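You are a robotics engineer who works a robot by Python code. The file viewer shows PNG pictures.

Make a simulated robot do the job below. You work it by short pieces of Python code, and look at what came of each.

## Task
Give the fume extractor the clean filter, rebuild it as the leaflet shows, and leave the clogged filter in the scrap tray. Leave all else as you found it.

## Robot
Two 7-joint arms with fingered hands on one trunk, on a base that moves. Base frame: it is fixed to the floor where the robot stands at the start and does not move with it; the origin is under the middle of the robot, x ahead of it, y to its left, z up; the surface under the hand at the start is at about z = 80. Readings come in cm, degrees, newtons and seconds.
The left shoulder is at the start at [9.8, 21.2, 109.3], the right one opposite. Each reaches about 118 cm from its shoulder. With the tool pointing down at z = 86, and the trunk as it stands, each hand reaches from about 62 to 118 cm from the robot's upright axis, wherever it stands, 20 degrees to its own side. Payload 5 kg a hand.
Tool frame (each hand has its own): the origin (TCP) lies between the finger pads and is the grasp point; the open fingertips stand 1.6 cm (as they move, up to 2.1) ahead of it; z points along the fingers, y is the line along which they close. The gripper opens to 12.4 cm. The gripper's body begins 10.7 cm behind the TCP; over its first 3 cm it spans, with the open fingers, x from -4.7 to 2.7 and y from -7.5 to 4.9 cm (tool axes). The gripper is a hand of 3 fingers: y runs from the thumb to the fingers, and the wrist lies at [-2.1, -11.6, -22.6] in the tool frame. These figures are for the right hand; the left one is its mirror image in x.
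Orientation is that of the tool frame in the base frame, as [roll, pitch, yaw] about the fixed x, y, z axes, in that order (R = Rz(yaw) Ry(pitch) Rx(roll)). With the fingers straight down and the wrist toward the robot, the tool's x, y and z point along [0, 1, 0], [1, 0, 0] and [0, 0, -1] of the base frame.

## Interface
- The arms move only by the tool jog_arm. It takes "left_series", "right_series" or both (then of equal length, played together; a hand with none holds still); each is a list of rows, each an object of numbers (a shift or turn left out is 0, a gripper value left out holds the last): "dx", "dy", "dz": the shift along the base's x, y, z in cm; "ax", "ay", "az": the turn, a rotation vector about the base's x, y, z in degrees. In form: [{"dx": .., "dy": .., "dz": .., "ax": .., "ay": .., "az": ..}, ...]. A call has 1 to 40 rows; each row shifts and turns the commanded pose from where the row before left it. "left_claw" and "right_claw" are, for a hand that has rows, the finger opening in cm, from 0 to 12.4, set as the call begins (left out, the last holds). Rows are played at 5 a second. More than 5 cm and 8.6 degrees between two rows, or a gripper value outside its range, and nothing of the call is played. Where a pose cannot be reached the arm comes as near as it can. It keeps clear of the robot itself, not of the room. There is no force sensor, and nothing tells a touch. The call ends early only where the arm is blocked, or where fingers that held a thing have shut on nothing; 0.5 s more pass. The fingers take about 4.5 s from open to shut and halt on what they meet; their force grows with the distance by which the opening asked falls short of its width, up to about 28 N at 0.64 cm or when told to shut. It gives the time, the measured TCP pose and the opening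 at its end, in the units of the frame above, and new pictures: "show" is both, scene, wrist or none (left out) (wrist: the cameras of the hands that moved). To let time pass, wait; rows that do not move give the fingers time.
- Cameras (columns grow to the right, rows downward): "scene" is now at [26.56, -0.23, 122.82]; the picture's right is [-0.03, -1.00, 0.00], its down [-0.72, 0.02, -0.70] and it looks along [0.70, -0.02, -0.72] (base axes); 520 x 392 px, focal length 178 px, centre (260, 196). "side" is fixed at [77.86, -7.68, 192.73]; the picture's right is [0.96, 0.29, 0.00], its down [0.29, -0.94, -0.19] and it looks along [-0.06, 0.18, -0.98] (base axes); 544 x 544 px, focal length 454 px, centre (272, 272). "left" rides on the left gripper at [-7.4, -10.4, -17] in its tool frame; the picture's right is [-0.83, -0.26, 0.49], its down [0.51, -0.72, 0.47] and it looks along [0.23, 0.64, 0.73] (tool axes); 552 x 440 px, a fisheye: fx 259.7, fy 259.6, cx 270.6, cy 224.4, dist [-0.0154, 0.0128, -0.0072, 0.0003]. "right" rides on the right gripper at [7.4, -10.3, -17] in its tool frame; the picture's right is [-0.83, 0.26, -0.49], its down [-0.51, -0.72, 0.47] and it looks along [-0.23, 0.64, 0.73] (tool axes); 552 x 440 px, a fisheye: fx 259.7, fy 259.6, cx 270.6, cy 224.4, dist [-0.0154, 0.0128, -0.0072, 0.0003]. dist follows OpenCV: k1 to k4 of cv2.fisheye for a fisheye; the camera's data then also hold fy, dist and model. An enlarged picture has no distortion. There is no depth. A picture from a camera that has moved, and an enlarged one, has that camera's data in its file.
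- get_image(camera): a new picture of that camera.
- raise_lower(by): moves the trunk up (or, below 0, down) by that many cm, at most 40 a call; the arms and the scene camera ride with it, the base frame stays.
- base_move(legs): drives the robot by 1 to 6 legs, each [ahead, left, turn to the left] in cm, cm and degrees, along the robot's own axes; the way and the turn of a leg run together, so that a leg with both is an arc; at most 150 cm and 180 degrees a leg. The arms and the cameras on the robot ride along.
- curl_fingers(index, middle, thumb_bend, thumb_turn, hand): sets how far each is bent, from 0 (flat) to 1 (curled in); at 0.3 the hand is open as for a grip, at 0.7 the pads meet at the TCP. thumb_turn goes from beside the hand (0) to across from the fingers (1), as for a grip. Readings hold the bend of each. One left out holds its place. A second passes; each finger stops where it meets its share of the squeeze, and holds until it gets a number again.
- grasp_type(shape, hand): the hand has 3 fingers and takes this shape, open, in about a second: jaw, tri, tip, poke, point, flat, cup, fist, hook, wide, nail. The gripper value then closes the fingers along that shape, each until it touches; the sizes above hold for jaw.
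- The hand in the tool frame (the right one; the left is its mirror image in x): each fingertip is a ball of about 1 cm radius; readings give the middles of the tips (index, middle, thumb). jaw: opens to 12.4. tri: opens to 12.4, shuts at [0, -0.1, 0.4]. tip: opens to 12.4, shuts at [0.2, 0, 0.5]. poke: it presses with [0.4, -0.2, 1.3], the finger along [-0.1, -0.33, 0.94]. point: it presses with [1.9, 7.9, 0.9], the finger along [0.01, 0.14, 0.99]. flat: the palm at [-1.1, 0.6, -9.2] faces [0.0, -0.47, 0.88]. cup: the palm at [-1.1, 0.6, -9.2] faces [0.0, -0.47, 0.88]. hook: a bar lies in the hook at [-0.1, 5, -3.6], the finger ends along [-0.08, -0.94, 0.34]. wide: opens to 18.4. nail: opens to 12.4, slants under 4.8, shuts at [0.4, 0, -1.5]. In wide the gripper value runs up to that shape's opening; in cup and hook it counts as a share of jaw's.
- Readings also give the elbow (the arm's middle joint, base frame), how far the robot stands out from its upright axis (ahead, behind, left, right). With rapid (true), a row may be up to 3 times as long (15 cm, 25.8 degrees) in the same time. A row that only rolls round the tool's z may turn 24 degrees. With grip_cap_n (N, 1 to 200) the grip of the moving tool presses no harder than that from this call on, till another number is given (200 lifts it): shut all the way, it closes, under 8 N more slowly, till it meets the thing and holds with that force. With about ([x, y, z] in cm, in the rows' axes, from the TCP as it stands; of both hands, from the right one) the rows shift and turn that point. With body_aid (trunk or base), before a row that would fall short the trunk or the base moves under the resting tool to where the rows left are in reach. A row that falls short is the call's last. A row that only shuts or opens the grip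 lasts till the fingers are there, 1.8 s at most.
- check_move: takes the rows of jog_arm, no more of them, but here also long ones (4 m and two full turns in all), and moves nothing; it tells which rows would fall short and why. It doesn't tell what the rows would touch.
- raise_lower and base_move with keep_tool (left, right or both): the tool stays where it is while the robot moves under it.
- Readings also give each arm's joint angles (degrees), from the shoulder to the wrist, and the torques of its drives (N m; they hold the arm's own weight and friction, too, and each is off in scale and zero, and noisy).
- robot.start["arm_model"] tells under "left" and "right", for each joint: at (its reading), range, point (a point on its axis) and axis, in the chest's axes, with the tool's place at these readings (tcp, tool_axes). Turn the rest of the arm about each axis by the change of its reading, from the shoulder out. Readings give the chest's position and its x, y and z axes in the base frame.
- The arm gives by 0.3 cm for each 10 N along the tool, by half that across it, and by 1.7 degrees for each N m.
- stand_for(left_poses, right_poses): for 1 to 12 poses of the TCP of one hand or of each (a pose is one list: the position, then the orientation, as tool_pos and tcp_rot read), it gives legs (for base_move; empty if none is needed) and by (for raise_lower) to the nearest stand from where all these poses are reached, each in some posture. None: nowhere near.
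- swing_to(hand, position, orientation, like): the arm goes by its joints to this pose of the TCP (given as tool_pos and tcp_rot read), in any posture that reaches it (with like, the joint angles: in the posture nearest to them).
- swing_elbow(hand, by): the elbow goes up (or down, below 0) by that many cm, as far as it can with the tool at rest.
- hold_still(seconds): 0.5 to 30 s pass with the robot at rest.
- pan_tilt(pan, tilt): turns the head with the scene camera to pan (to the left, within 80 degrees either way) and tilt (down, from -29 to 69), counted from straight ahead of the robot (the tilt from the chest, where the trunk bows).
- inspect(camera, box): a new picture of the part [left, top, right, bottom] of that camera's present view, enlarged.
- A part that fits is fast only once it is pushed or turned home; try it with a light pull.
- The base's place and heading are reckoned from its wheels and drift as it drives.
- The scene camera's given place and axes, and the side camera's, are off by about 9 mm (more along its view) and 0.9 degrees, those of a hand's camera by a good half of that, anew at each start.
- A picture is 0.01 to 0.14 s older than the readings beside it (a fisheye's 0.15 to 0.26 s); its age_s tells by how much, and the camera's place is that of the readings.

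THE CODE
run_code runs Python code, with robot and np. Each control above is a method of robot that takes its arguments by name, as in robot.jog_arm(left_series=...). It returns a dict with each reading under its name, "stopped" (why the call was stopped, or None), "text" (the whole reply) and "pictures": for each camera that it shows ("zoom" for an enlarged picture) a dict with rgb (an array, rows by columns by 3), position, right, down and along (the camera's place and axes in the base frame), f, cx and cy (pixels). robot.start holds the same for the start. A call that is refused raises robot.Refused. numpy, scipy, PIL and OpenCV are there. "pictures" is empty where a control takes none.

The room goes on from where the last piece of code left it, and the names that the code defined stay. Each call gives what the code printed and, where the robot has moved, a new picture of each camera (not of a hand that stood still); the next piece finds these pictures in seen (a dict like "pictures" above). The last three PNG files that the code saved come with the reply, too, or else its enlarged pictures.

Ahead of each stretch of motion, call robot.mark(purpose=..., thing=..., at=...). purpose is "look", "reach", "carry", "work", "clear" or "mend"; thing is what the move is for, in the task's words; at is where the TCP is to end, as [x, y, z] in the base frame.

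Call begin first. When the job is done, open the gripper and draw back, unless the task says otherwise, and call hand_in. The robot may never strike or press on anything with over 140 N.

Request:
begin()

```text
The code runs in /workdir/runs/start0.
time: 0.0
left_tool_pos: [66.21, 34.06, 108.61]
left_tcp_rot: [-180.0, -0.1, 90.0]
left_width: 12.36
left_shape: jaw
left_bend: [0.3, 0.3, 0.3, 0.97]
left_fingertips: [[-0.91, 7.11, 0.31], [1.64, 7.14, 0.55], [0.03, -7.18, 0.19]]
left_joint angles: [95.0, 51.9, -16.3, 120.3, 62.8, -115.1, 37.1]
left_joint torques: [28.49, 11.94, 10.56, 3.1, -0.59, 0.85, 0.44]
left_elbow: [37.3, 58.33, 96.74]
right_tool_pos: [69.06, -14.92, 104.88]
right_tcp_rot: [-180.0, -0.1, 90.0]
right_width: 12.39
right_shape: jaw
right_bend: [0.3, 0.3, 0.3, 0.97]
right_fingertips: [[0.86, 7.05, 0.43], [-1.63, 7.19, 0.55], [0.01, -7.21, 0.21]]
right_joint angles: [105.8, 38.3, -39.2, 121.6, 55.6, -115.2, 55.6]
right_joint torques: [34.31, 5.4, 14.51, 0.27, -0.71, 0.71, 0.07]
right_elbow: [47.49, -48.83, 98.65]
trunk travel left (down, up): [-28.2, 28.2]
robot x, y, heading: [-0.02, 0.11, -0.1]
stands out: [78.6, 29.6, 67.9, 58.4]
chest position: [8.18, 0.06, 110.45]
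chest axes: [[0.8107, 0.0, -0.5854], [0.0, 1.0, 0.0], [0.5854, 0.0, 0.8107]]
head pan, tilt: [-1.5, 45.7]
at 0 s; pictures: scene, right, left, side
```

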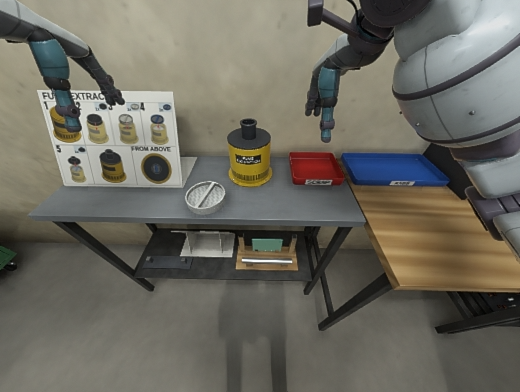

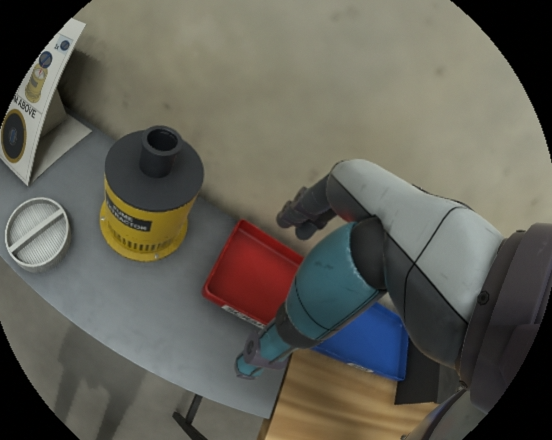

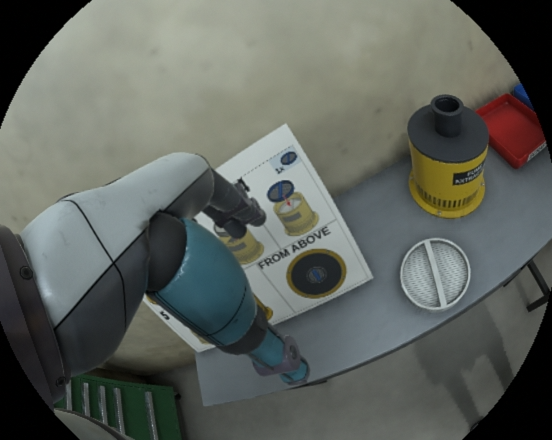

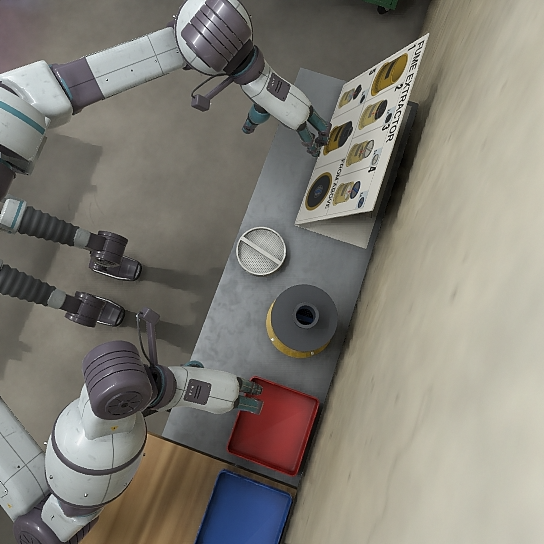

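```python
from PIL import Image
def save(p,name,scale=1):
    im=Image.fromarray(p['rgb'].astype(np.uint8))
    if scale!=1: im=im.resize((im.width*scale,im.height*scale),Image.LANCZOS)
    im.save(name)
r=robot.inspect(camera='scene',box=[30,82,200,200]); print(r['text']); save(r['pictures']['zoom'],'a.png')
print(r['pictures']['zoom']['rgb'].shape)
r=robot.inspect(camera='side',box=[280,25,440,245]); save(r['pictures']['zoom'],'b.png')
r=robot.inspect(camera='scene',box=[170,110,350,230]); save(r['pictures']['zoom'],'c.png')
print(robot.start.keys())
print(robot.start['arm_model'])
```

```text
3.06 times; it has an f, cx and cy of its own
(392, 520, 3)
dict_keys(['stopped', 'text', 'time', 'left_tool_pos', 'left_tcp_rot', 'left_width', 'left_shape', 'left_bend', 'left_fingertips', 'left_joint angles', 'left_joint torques', 'left_elbow', 'right_tool_pos', 'right_tcp_rot', 'right_width', 'right_shape', 'right_bend', 'right_fingertips', 'right_joint angles', 'right_joint torques', 'right_elbow', 'trunk travel left (down, up)', 'robot x, y, heading', 'stands out', 'chest position', 'chest axes', 'head pan, tilt', 'pictures', 'arm_model'])
{'left': {'at': [95.0, 51.93, -16.26, 120.28, 62.84, -115.14, 37.11], 'range': [[-66.0, 170.0], [-23.0, 147.0], [-147.0, 147.0], [2.0, 144.0], [-164.0, 164.0], [-115.0, 115.0], [-172.0, 172.0]], 'point': [[2.0, 12.79, 0.0], [2.0, 21.17, 0.0], [10.82, 32.47, 0.77], [31.87, 58.21, 6.08], [31.31, 52.63, 19.53], [25.53, 36.23, 44.02], [30.78, 36.23, 42.39]], 'axis': [[0.0, -1.0, 0.0], [-0.0872, 0.0, 0.9962], [-0.6143, -0.7872, -0.0538], [0.7773, -0.592, -0.213], [0.1924, 0.546, -0.8154], [-0.1782, -0.7976, -0.5762], [-0.9554, -0.0001, 0.2955]], 'slides': [False, False, False, False, False, False, False], 'tcp': [48.11, 34.1, 32.5], 'tool_axes':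 [[-0.0001, 1.0, -0.0002], [0.8109, 0.0003, 0.5852], [0.5852, -0.0001, -0.8109]]}, 'right': {'at': [105.79, 38.3, -39.17, 121.61, 55.6, -115.17, 55.64], 'range': [[-66.0, 170.0], [-23.0, 147.0], [-147.0, 147.0], [2.0, 144.0], [-164.0, 164.0], [-115.0, 115.0], [-172.0, 172.0]], 'point': [[2.0, -12.8, 0.0], [2.0, -21.17, 0.0], [12.84, -30.07, 3.06], [38.72, -49.04, 13.28], [37.74, -39.45, 24.21], [30.09, -17.02, 42.65], [35.35, -17.02, 41.03]], 'axis': [[0.0, -1.0, 0.0], [0.2721, 0.0, -0.9623], [0.7552, -0.6198, 0.2136], [-0.6343, -0.6084, 0.477], [-0.2547, 0.747, 0.6141], [0.2439, -0.5649, 0.7883], [0.9553, -0.0003, -0.2958]], 'slides': [False, False, False, False, False, False, False], 'tcp': [52.68, -14.89, 31.14], 'tool_axes': [[0.0005, 1.0, 0.0005], [0.8111, -0.0007, 0.5849], [0.5849, 0.0001, -0.8111]]}}
at 0 s; pictures: a.png, b.png, c.png
```

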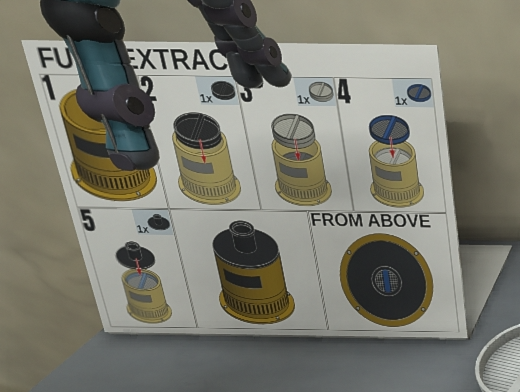

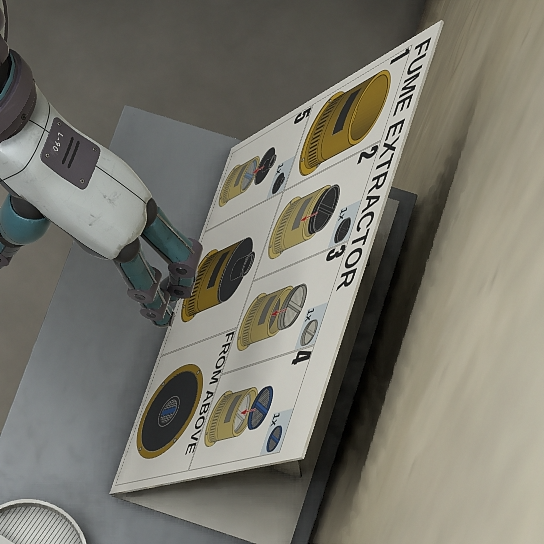

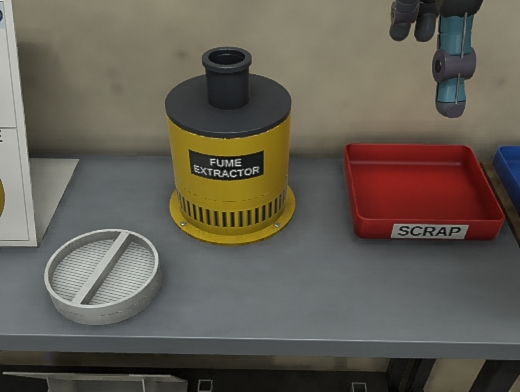

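```python
r=robot.inspect(camera='scene',box=[78,100,148,153]); save(r['pictures']['zoom'],'a.png',2)
r=robot.inspect(camera='scene',box=[115,100,185,153]); save(r['pictures']['zoom'],'b.png',2)
r=robot.inspect(camera='scene',box=[55,143,135,195]); save(r['pictures']['zoom'],'c.png',2)
```

```text
at 0 s; pictures: a.png, b.png, c.png
```

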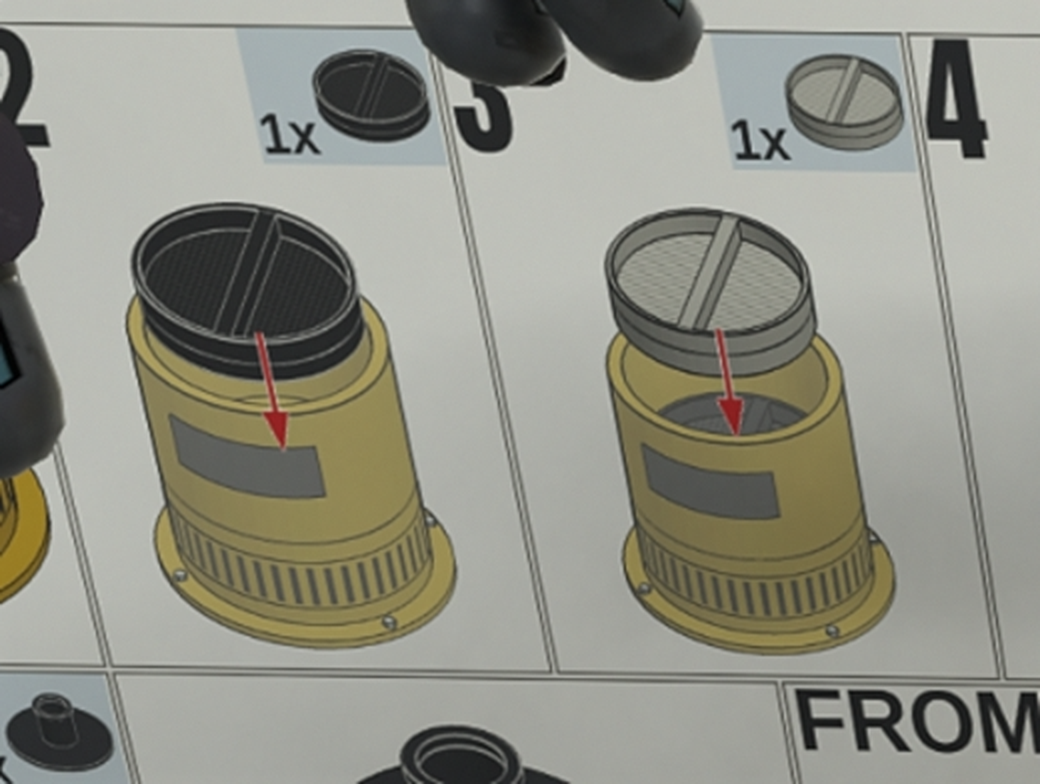

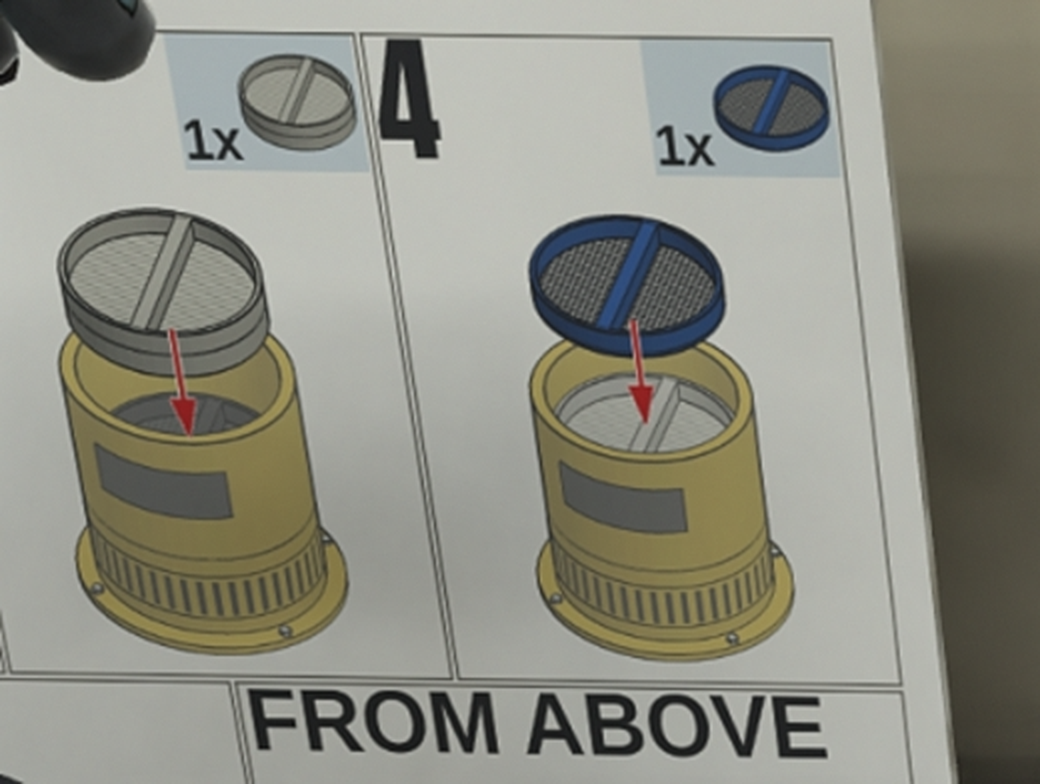

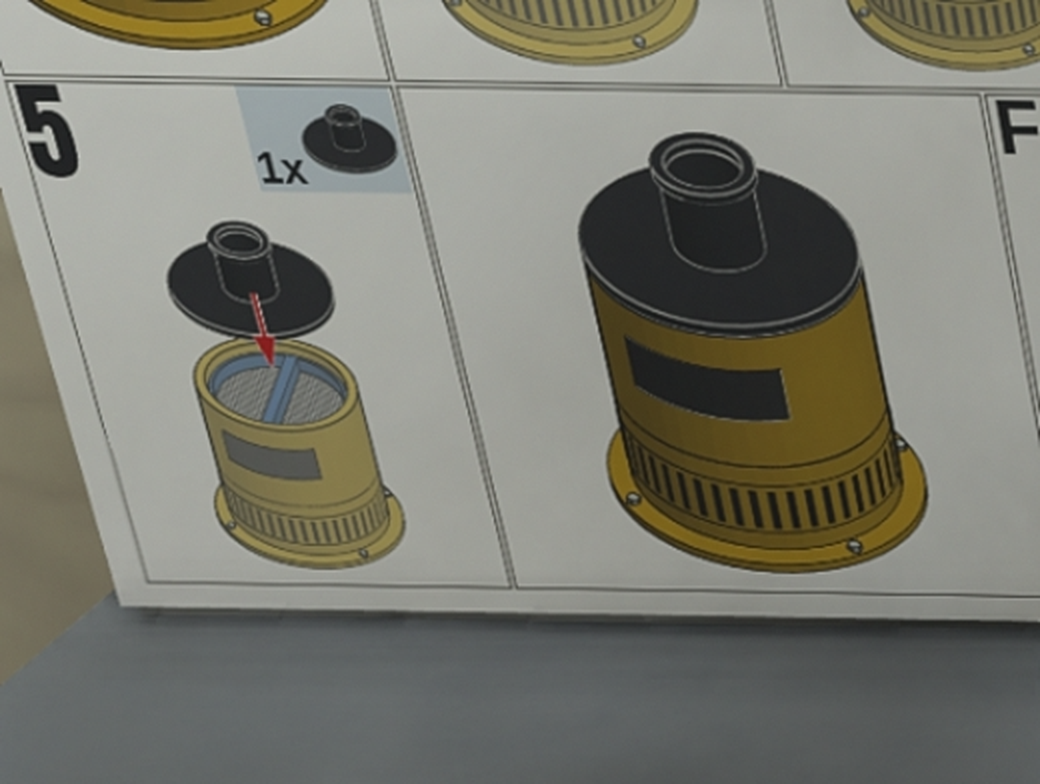

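```python
r=robot.inspect(camera='scene',box=[120,143,190,195]); save(r['pictures']['zoom'],'a.png',2)
r=robot.inspect(camera='side',box=[255,275,350,370]); save(r['pictures']['zoom'],'b.png',2)
r=robot.inspect(camera='left',box=[230,130,380,310]); save(r['pictures']['zoom'],'c.png',2)
```

```text
at 0 s; pictures: a.png, b.png, c.png
```

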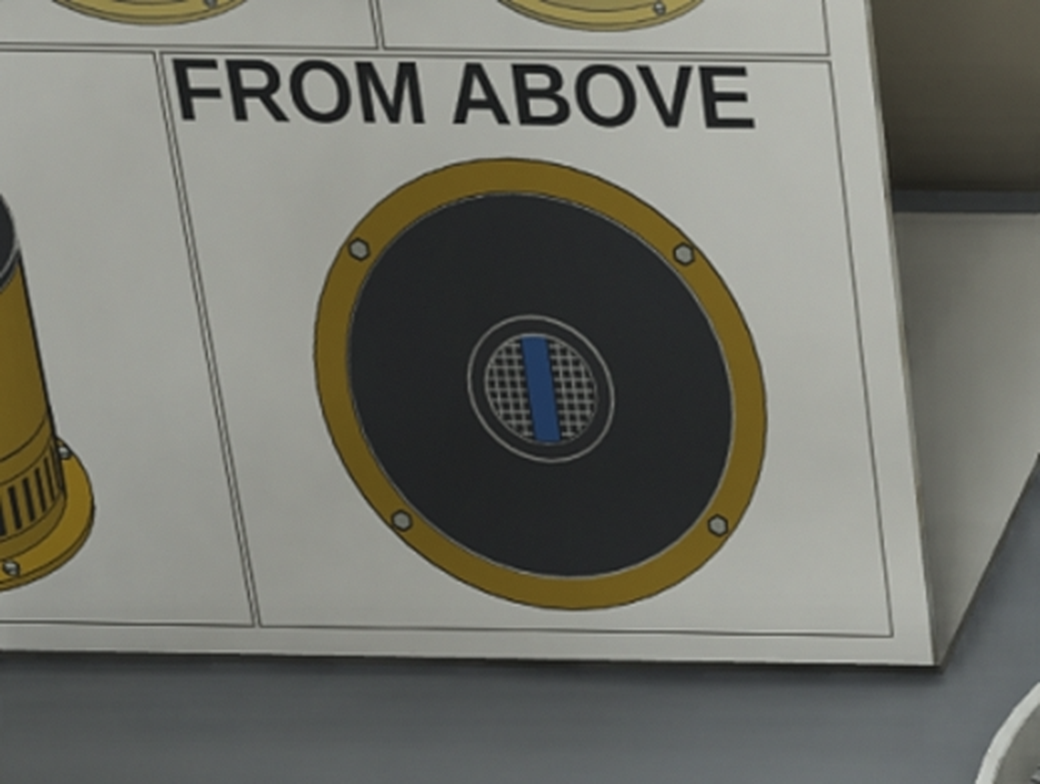

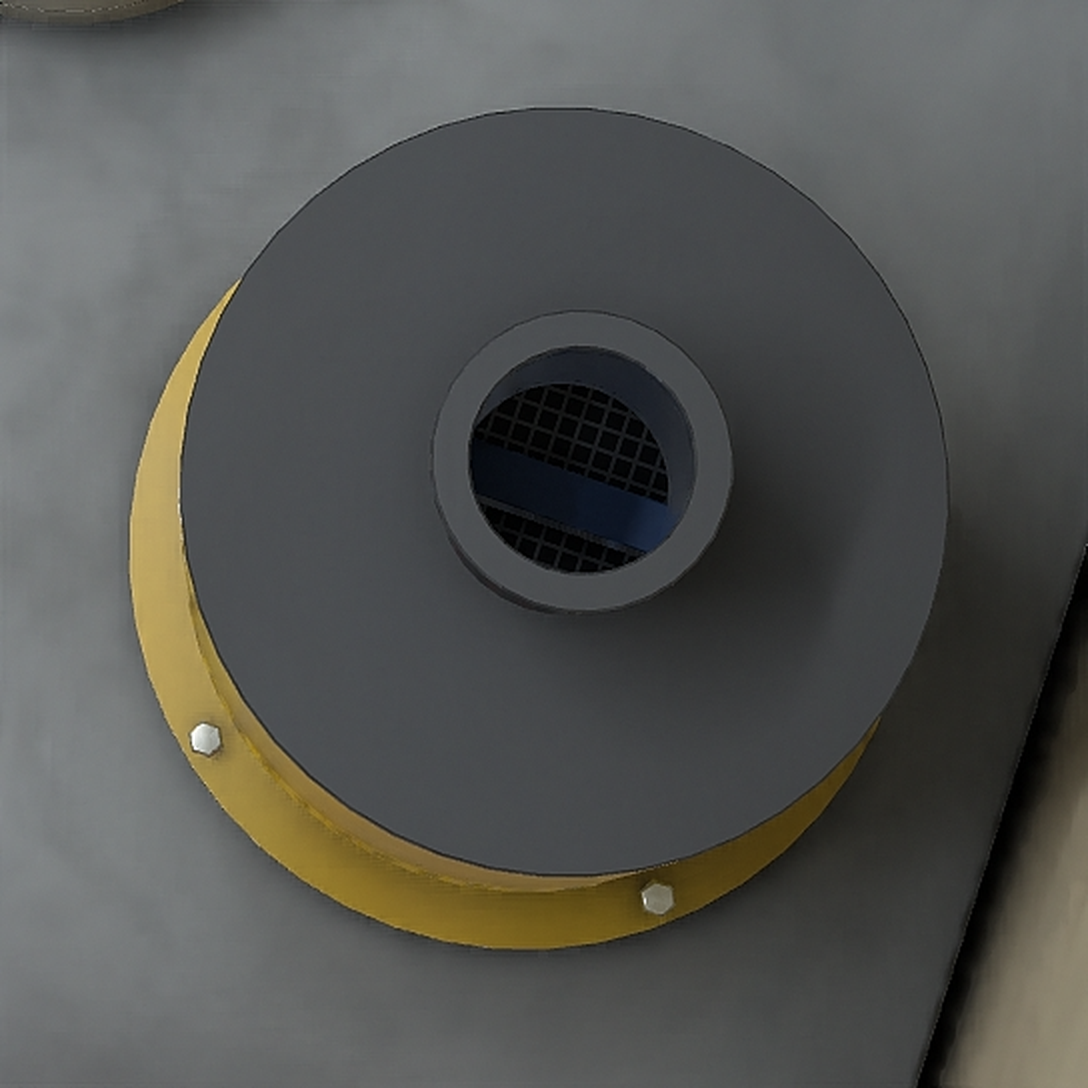

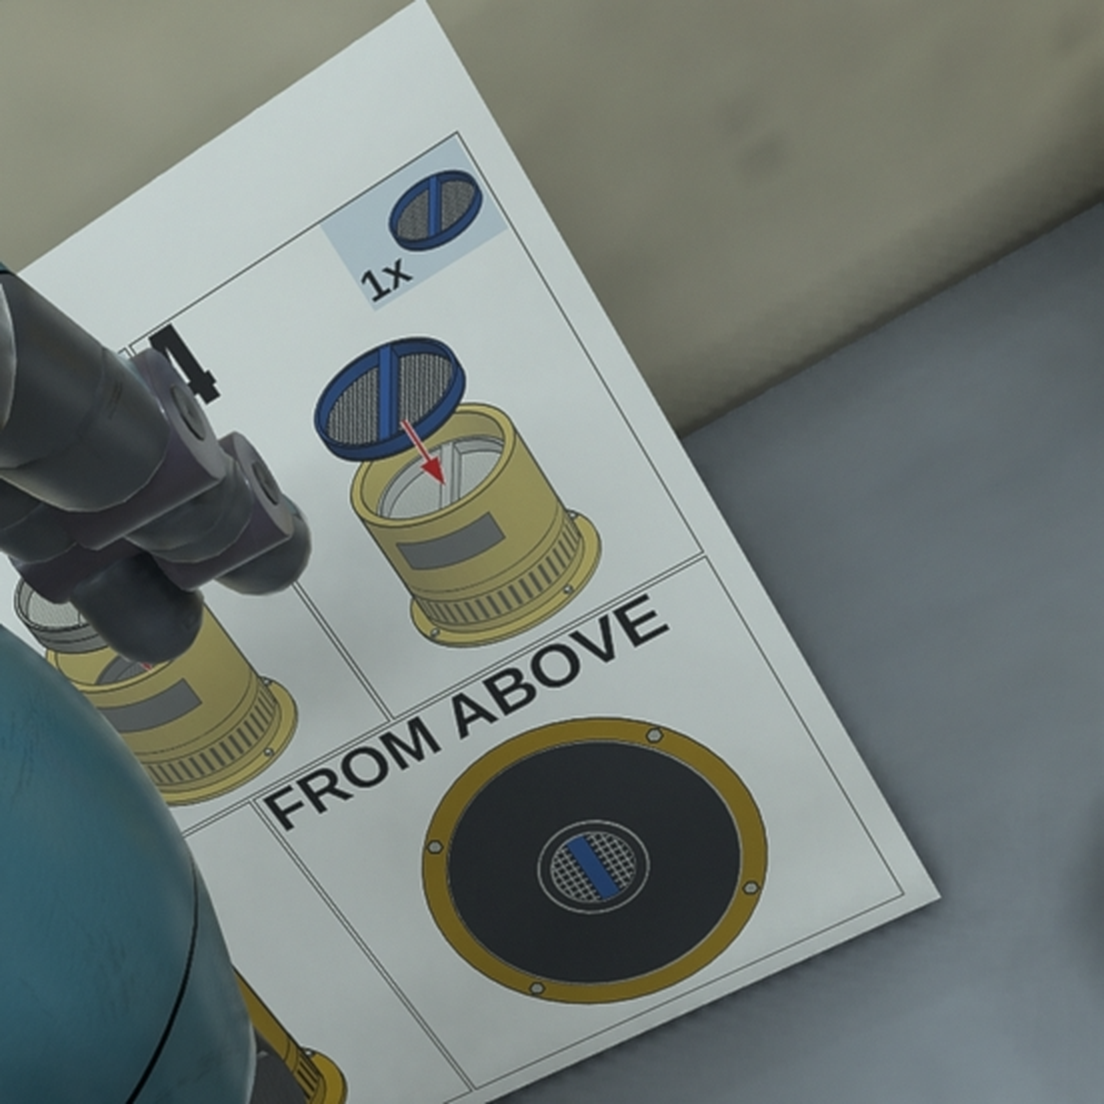

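```python
import cv2
from scipy.spatial.transform import Rotation as Rot
from scipy.optimize import least_squares
def Z(cam,box,name=None,scale=2):
    r=robot.inspect(camera=cam,box=box); p=r['pictures']['zoom']
    if name: save(p,name,scale)
    return p
def ray(p,u,v):
    if 'dist' in p and p.get('dist') is not None and p.get('model','')!='pinhole':
        K=np.array([[p['f'],0,p['cx']],[0,p.get('fy',p['f']),p['cy']],[0,0,1.]])
        x,y=cv2.fisheye.undistortPoints(np.array([[[u,v]]],float),K,np.array(p['dist'],float)).ravel()
    else:
        x=(u-p['cx'])/p['f']; y=(v-p['cy'])/p['f']
    d=np.array(p['right'])*x+np.array(p['down'])*y+np.array(p['along'])
    return np.array(p['position'],float),d/np.linalg.norm(d)
def onz(p,u,v,z):
    o,d=ray(p,u,v); return o+d*(z-o[2])/d[2]
def proj(p,P):
    P=np.atleast_2d(P)-np.array(p['position'])
    c=np.stack([P@np.array(p['right']),P@np.array(p['down']),P@np.array(p['along'])],1)
    if 'dist' in p and p.get('dist') is not None and p.get('model','')!='pinhole':
        r=np.hypot(c[:,0],c[:,1]); th=np.arctan2(r,c[:,2]); k=p['dist']
        td=th*(1+k[0]*th**2+k[1]*th**4+k[2]*th**6+k[3]*th**8)
        return np.stack([p['cx']+p['f']*td*c[:,0]/r,p['cy']+p.get('fy',p['f'])*td*c[:,1]/r],1)
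    return np.stack([p['cx']+p['f']*c[:,0]/c[:,2],p['cy']+p['f']*c[:,1]/c[:,2]],1)
def tri(obs):
    A=np.zeros((3,3));b=np.zeros(3);rs=[ray(*o) for o in obs]
    for o,d in rs:
        M=np.eye(3)-np.outer(d,d);A+=M;b+=M@o
    X=np.linalg.solve(A,b)
    return X,[float(np.linalg.norm((np.eye(3)-np.outer(d,d))@(X-o))) for o,d in rs]
np.set_printoptions(precision=2,suppress=True,linewidth=160)
S0=robot.start['pictures']
for k,p in S0.items(): print(k,{a:b for a,b in p.items() if a!='rgb'})
e_sc=Z('scene',[195,113,303,194],'a.png')
e_r=Z('right',[85,115,225,270],'b.png')
e_l=Z('left',[385,85,515,225],'c.png')
e_sd=Z('side',[255,275,350,370])
for p in (e_sc,e_r,e_l,e_sd): print(p['rgb'].shape,{a:b for a,b in p.items() if a!='rgb'})
```

```text
scene {'position': array([ 26.56,  -0.23, 122.82]), 'right': array([-0.03, -1.  ,  0.  ]), 'down': array([-0.72,  0.02, -0.7 ]), 'along': array([ 0.7 , -0.02, -0.72]), 'f': 178.4, 'cx': 260.0, 'cy': 196.0, 'age_s': 0.092}
right {'position': array([ 58.71,  -7.51, 121.94]), 'right': array([ 0.26, -0.83,  0.49]), 'down': array([-0.72, -0.51, -0.47]), 'along': array([ 0.64, -0.23, -0.73]), 'f': 259.7, 'cx': 270.6, 'cy': 224.4, 'fy': 259.6, 'dist': array([-0.02,  0.01, -0.01,  0.  ]), 'model': 'fisheye', 'age_s': 0.216}
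left {'position': array([ 55.65,  26.78, 125.77]), 'right': array([-0.26, -0.83, -0.49]), 'down': array([-0.72,  0.51, -0.47]), 'along': array([ 0.64,  0.23, -0.73]), 'f': 259.7, 'cx': 270.6, 'cy': 224.4, 'fy': 259.6, 'dist': array([-0.02,  0.01, -0.01,  0.  ]), 'model': 'fisheye', 'age_s': 0.192}
side {'position': array([ 77.86,  -7.68, 192.73]), 'right': array([0.96, 0.29, 0.  ]), 'down': array([ 0.29, -0.94, -0.19]), 'along': array([-0.06,  0.18, -0.98]), 'f': 453.8, 'cx': 272.0, 'cy': 272.0, 'age_s': 0.104}
(392, 520, 3) {'position': array([ 26.56,  -0.23, 122.82]), 'right': array([-0.03, -1.  ,  0.  ]), 'down': array([-0.72,  0.02, -0.7 ]), 'along': array([ 0.7 , -0.02, -0.72]), 'f': 858.7, 'cx': 313.0, 'cy': 400.6, 'age_s': 0.092}
(552, 552, 3) {'position': array([ 58.71,  -7.51, 121.94]), 'right': array([ 0.26, -0.83,  0.49]), 'down': array([-0.72, -0.51, -0.47]), 'along': array([ 0.64, -0.23, -0.73]), 'f': 708.2, 'cx': 676.2, 'cy': 397.4, 'age_s': 0.216}
(552, 552, 3) {'position': array([ 55.65,  26.78, 125.77]), 'right': array([-0.26, -0.83, -0.49]), 'down': array([-0.72,  0.51, -0.47]), 'along': array([ 0.64,  0.23, -0.73]), 'f': 452.9, 'cx': -214.3, 'cy': 493.6, 'age_s': 0.192}
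(544, 544, 3) {'position': array([ 77.86,  -7.68, 192.73]), 'right': array([0.96, 0.29, 0.  ]), 'down': array([ 0.29, -0.94, -0.19]), 'along': array([-0.06,  0.18, -0.98]), 'f': 2598.7, 'cx': 97.3, 'cy': -17.2, 'age_s': 0.104}
at 0 s; pictures: a.png, b.png, c.png
```

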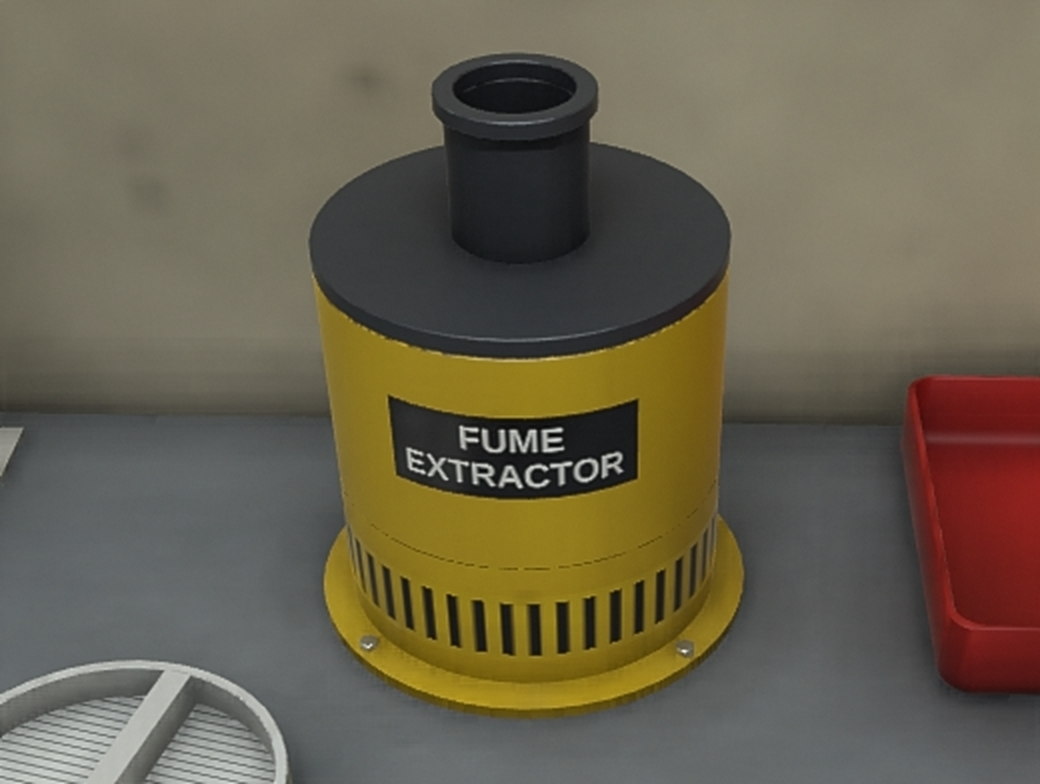

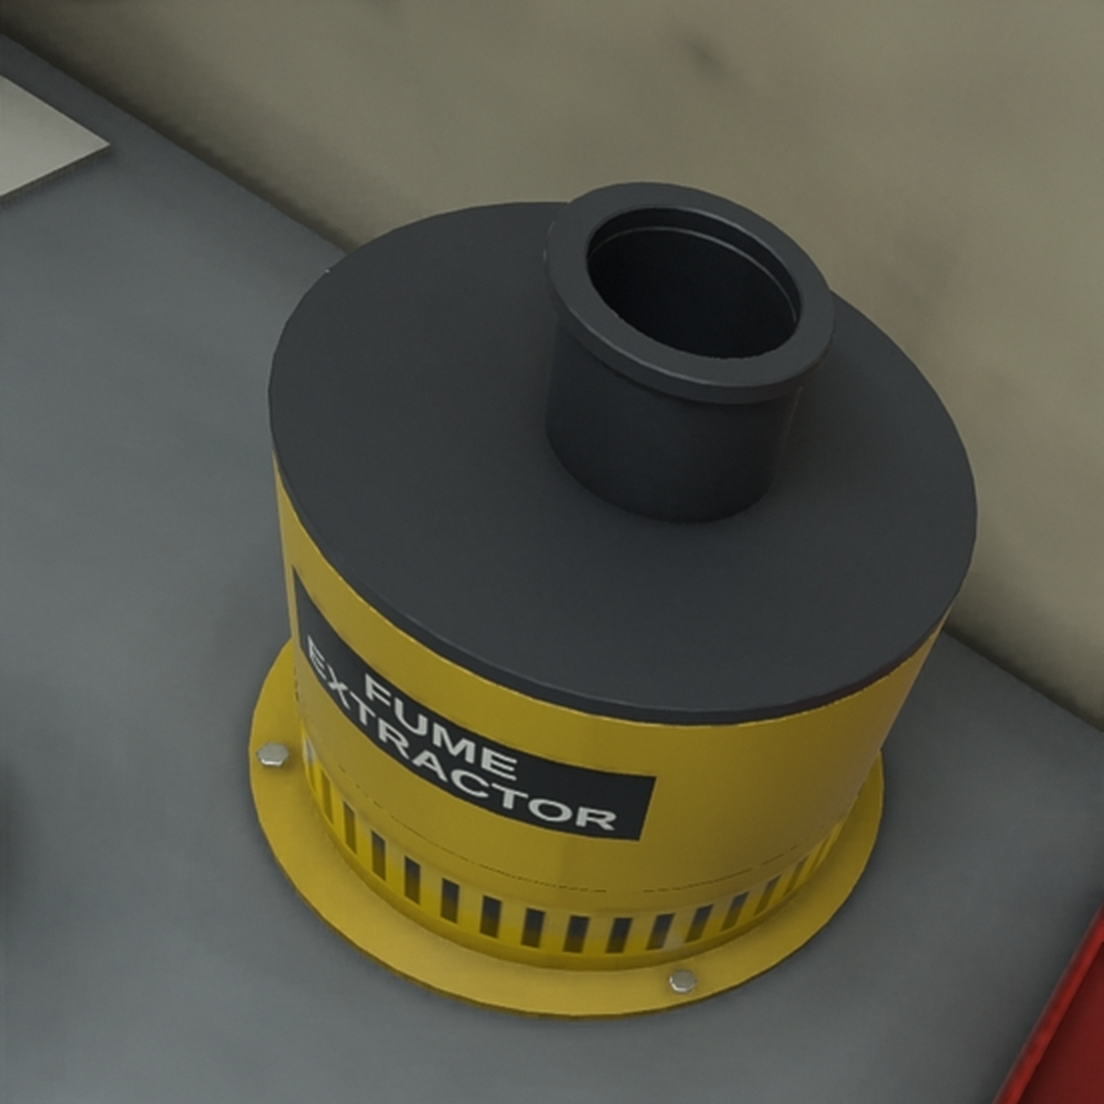

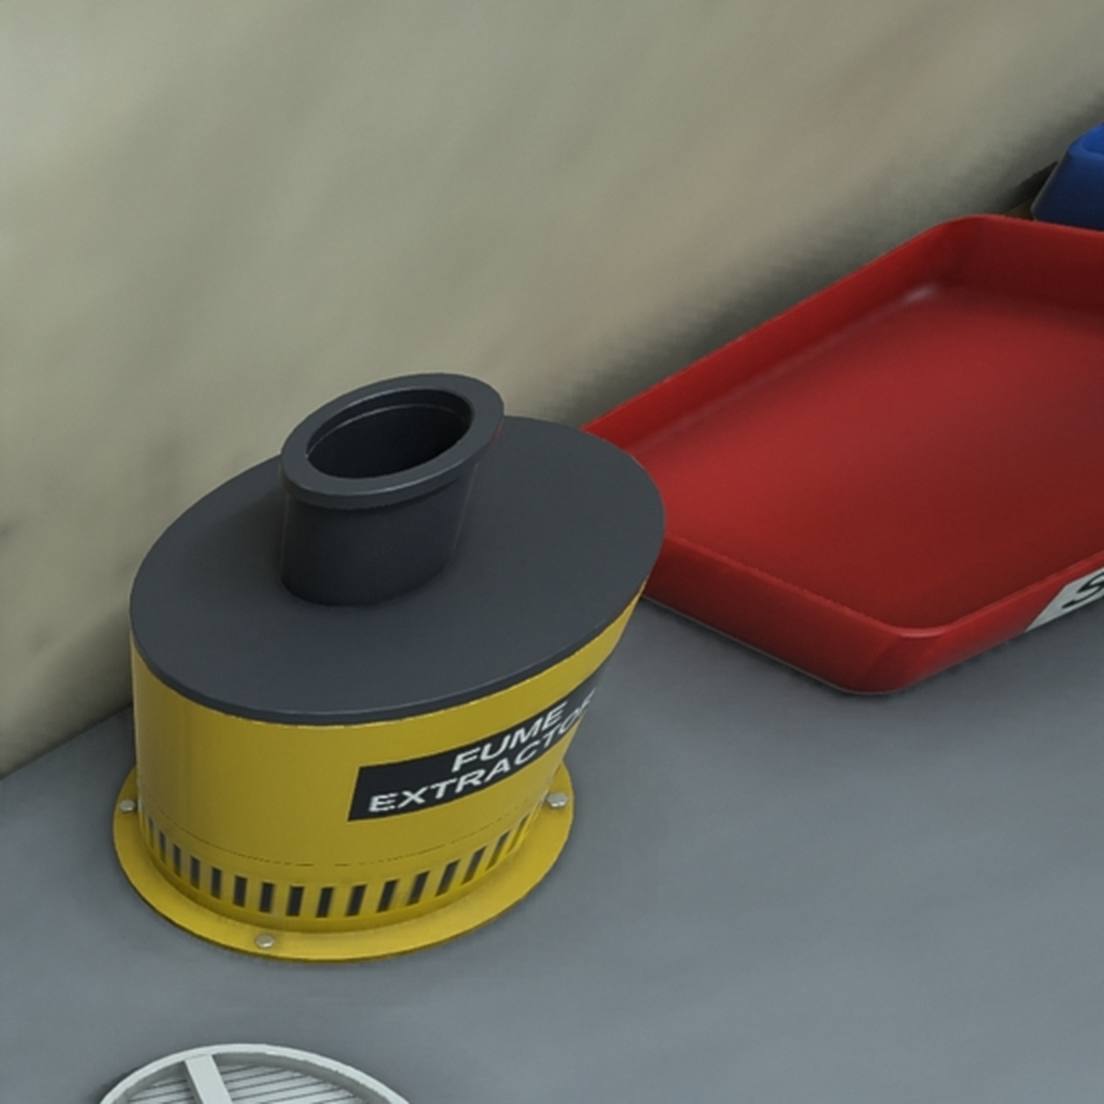

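```python
def h(p,u,v): return (p,u/2,v/2)
feat={}
feat['boltFR']=[h(e_sc,685,647),h(e_r,682,980),h(e_l,558,798),h(e_sd,205,737)]
feat['boltFL']=[h(e_sc,368,642),h(e_r,272,753),h(e_l,264,940)]
feat['spout']=[h(e_sc,515,87),h(e_r,694,282),h(e_l,390,433),h(e_sd,582,460)]
feat['labTR']=[h(e_sc,638,399),h(e_r,657,776)]
feat['labTL']=[h(e_sc,388,395),h(e_r,293,567),h(e_l,359,767)]
for k,o in feat.items(): print(k,*tri(o))
f_sc=Z('scene',[170,170,240,223],'a.png')
f_l=Z('left',[390,228,480,318],'b.png')
f_sd=Z('side',[216,206,306,296],'c.png')
```

```text
boltFR [75.96 -3.43 80.22] [0.3560734634415254, 0.30948680592628836, 0.5859034490595166, 0.9819756371582693]
boltFL [76.12  8.38 80.36] [0.3845453233630399, 0.13157909741232304, 0.4781707375745999]
spout [81.33  2.33 99.29] [0.4428535354002861, 0.2763161630472835, 0.5216149758938698, 0.9969496838739093]
labTR [74.76 -1.88 92.06] [0.02217417292746281, 0.022174172927459244]
labTL [75.17  6.41 91.71] [0.341909592645182, 0.07752914565202781, 0.3722019481370642]
at 0 s; pictures: a.png, b.png, c.png
```

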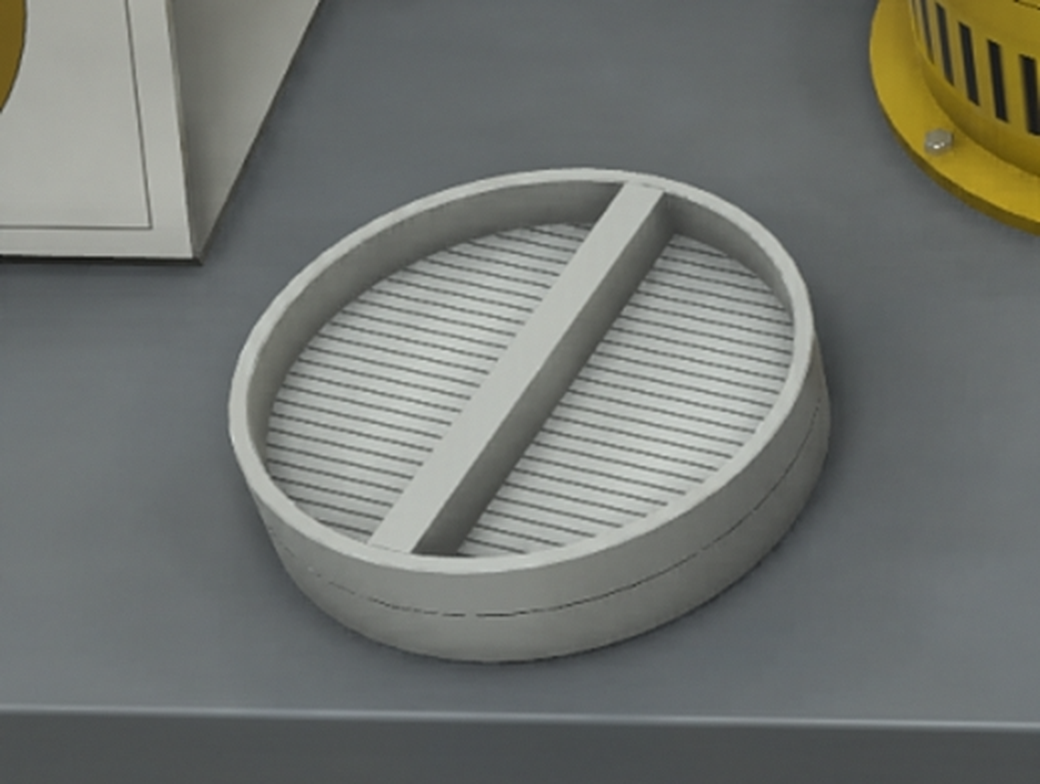

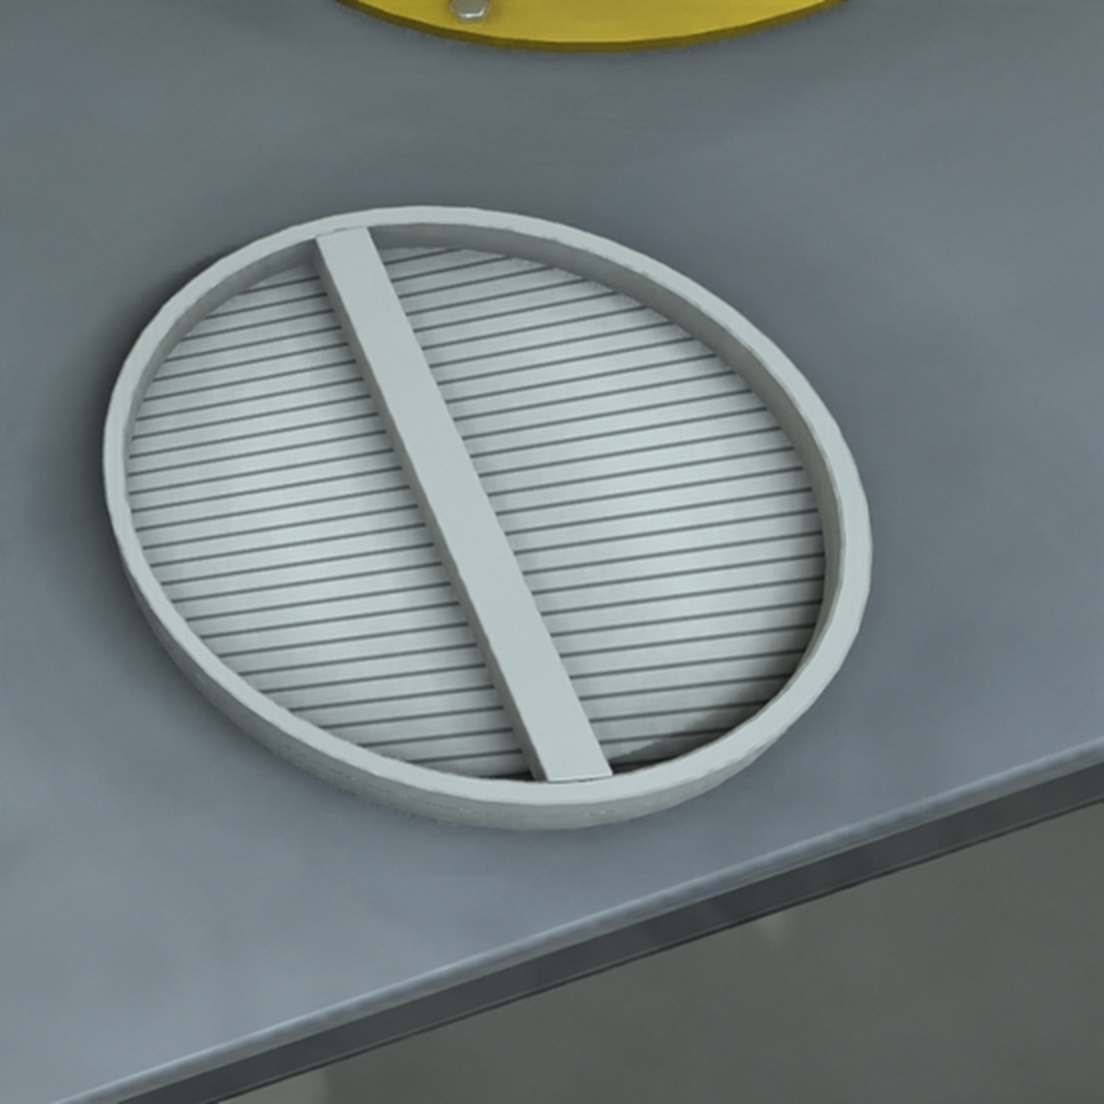

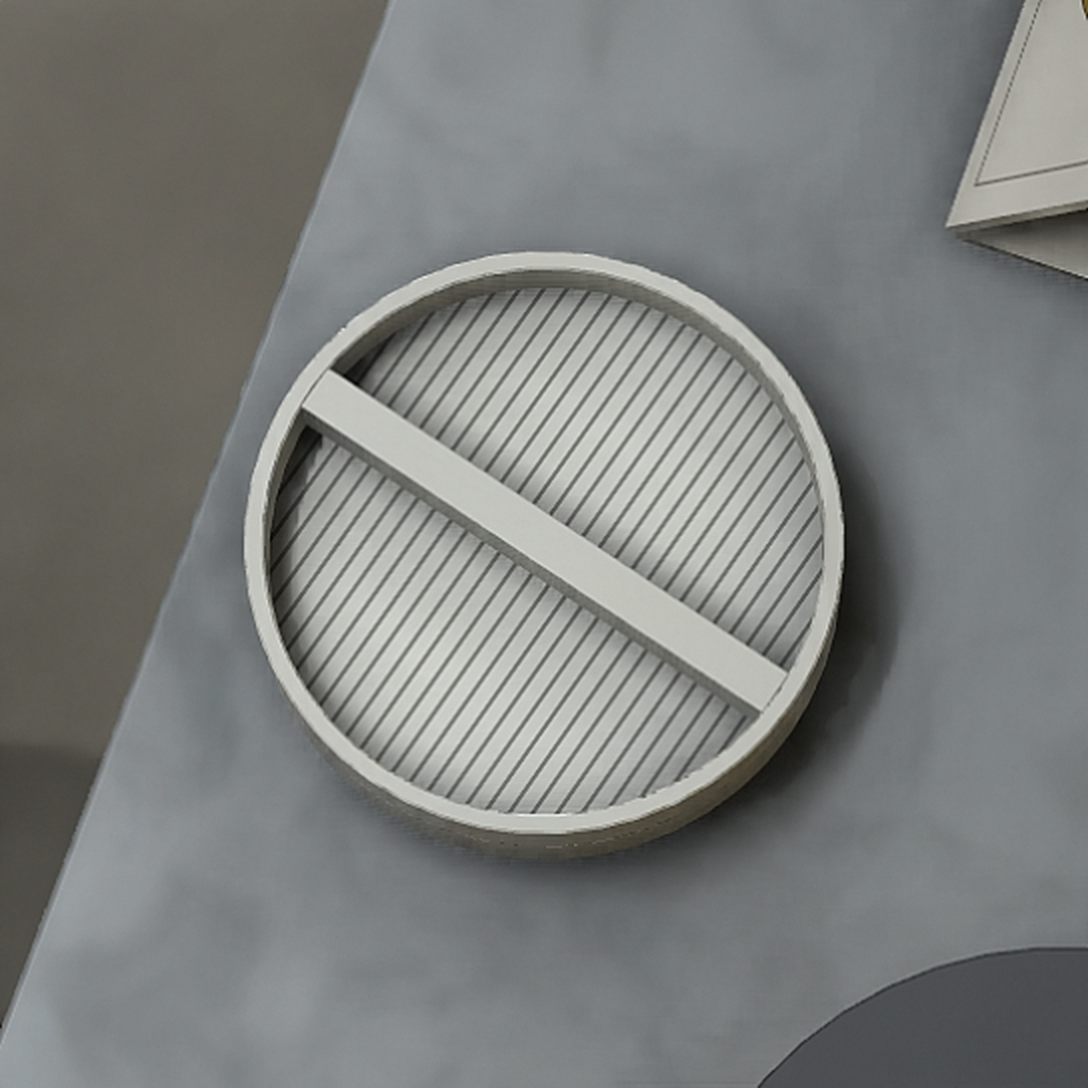

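```python
f_r=Z('right',[0,175,90,285],'a.png')
t_r=Z('right',[190,205,330,345],'b.png')
t_sc=Z('scene',[275,140,455,275],'c.png')
```

```text
at 0 s; pictures: a.png, b.png, c.png
```

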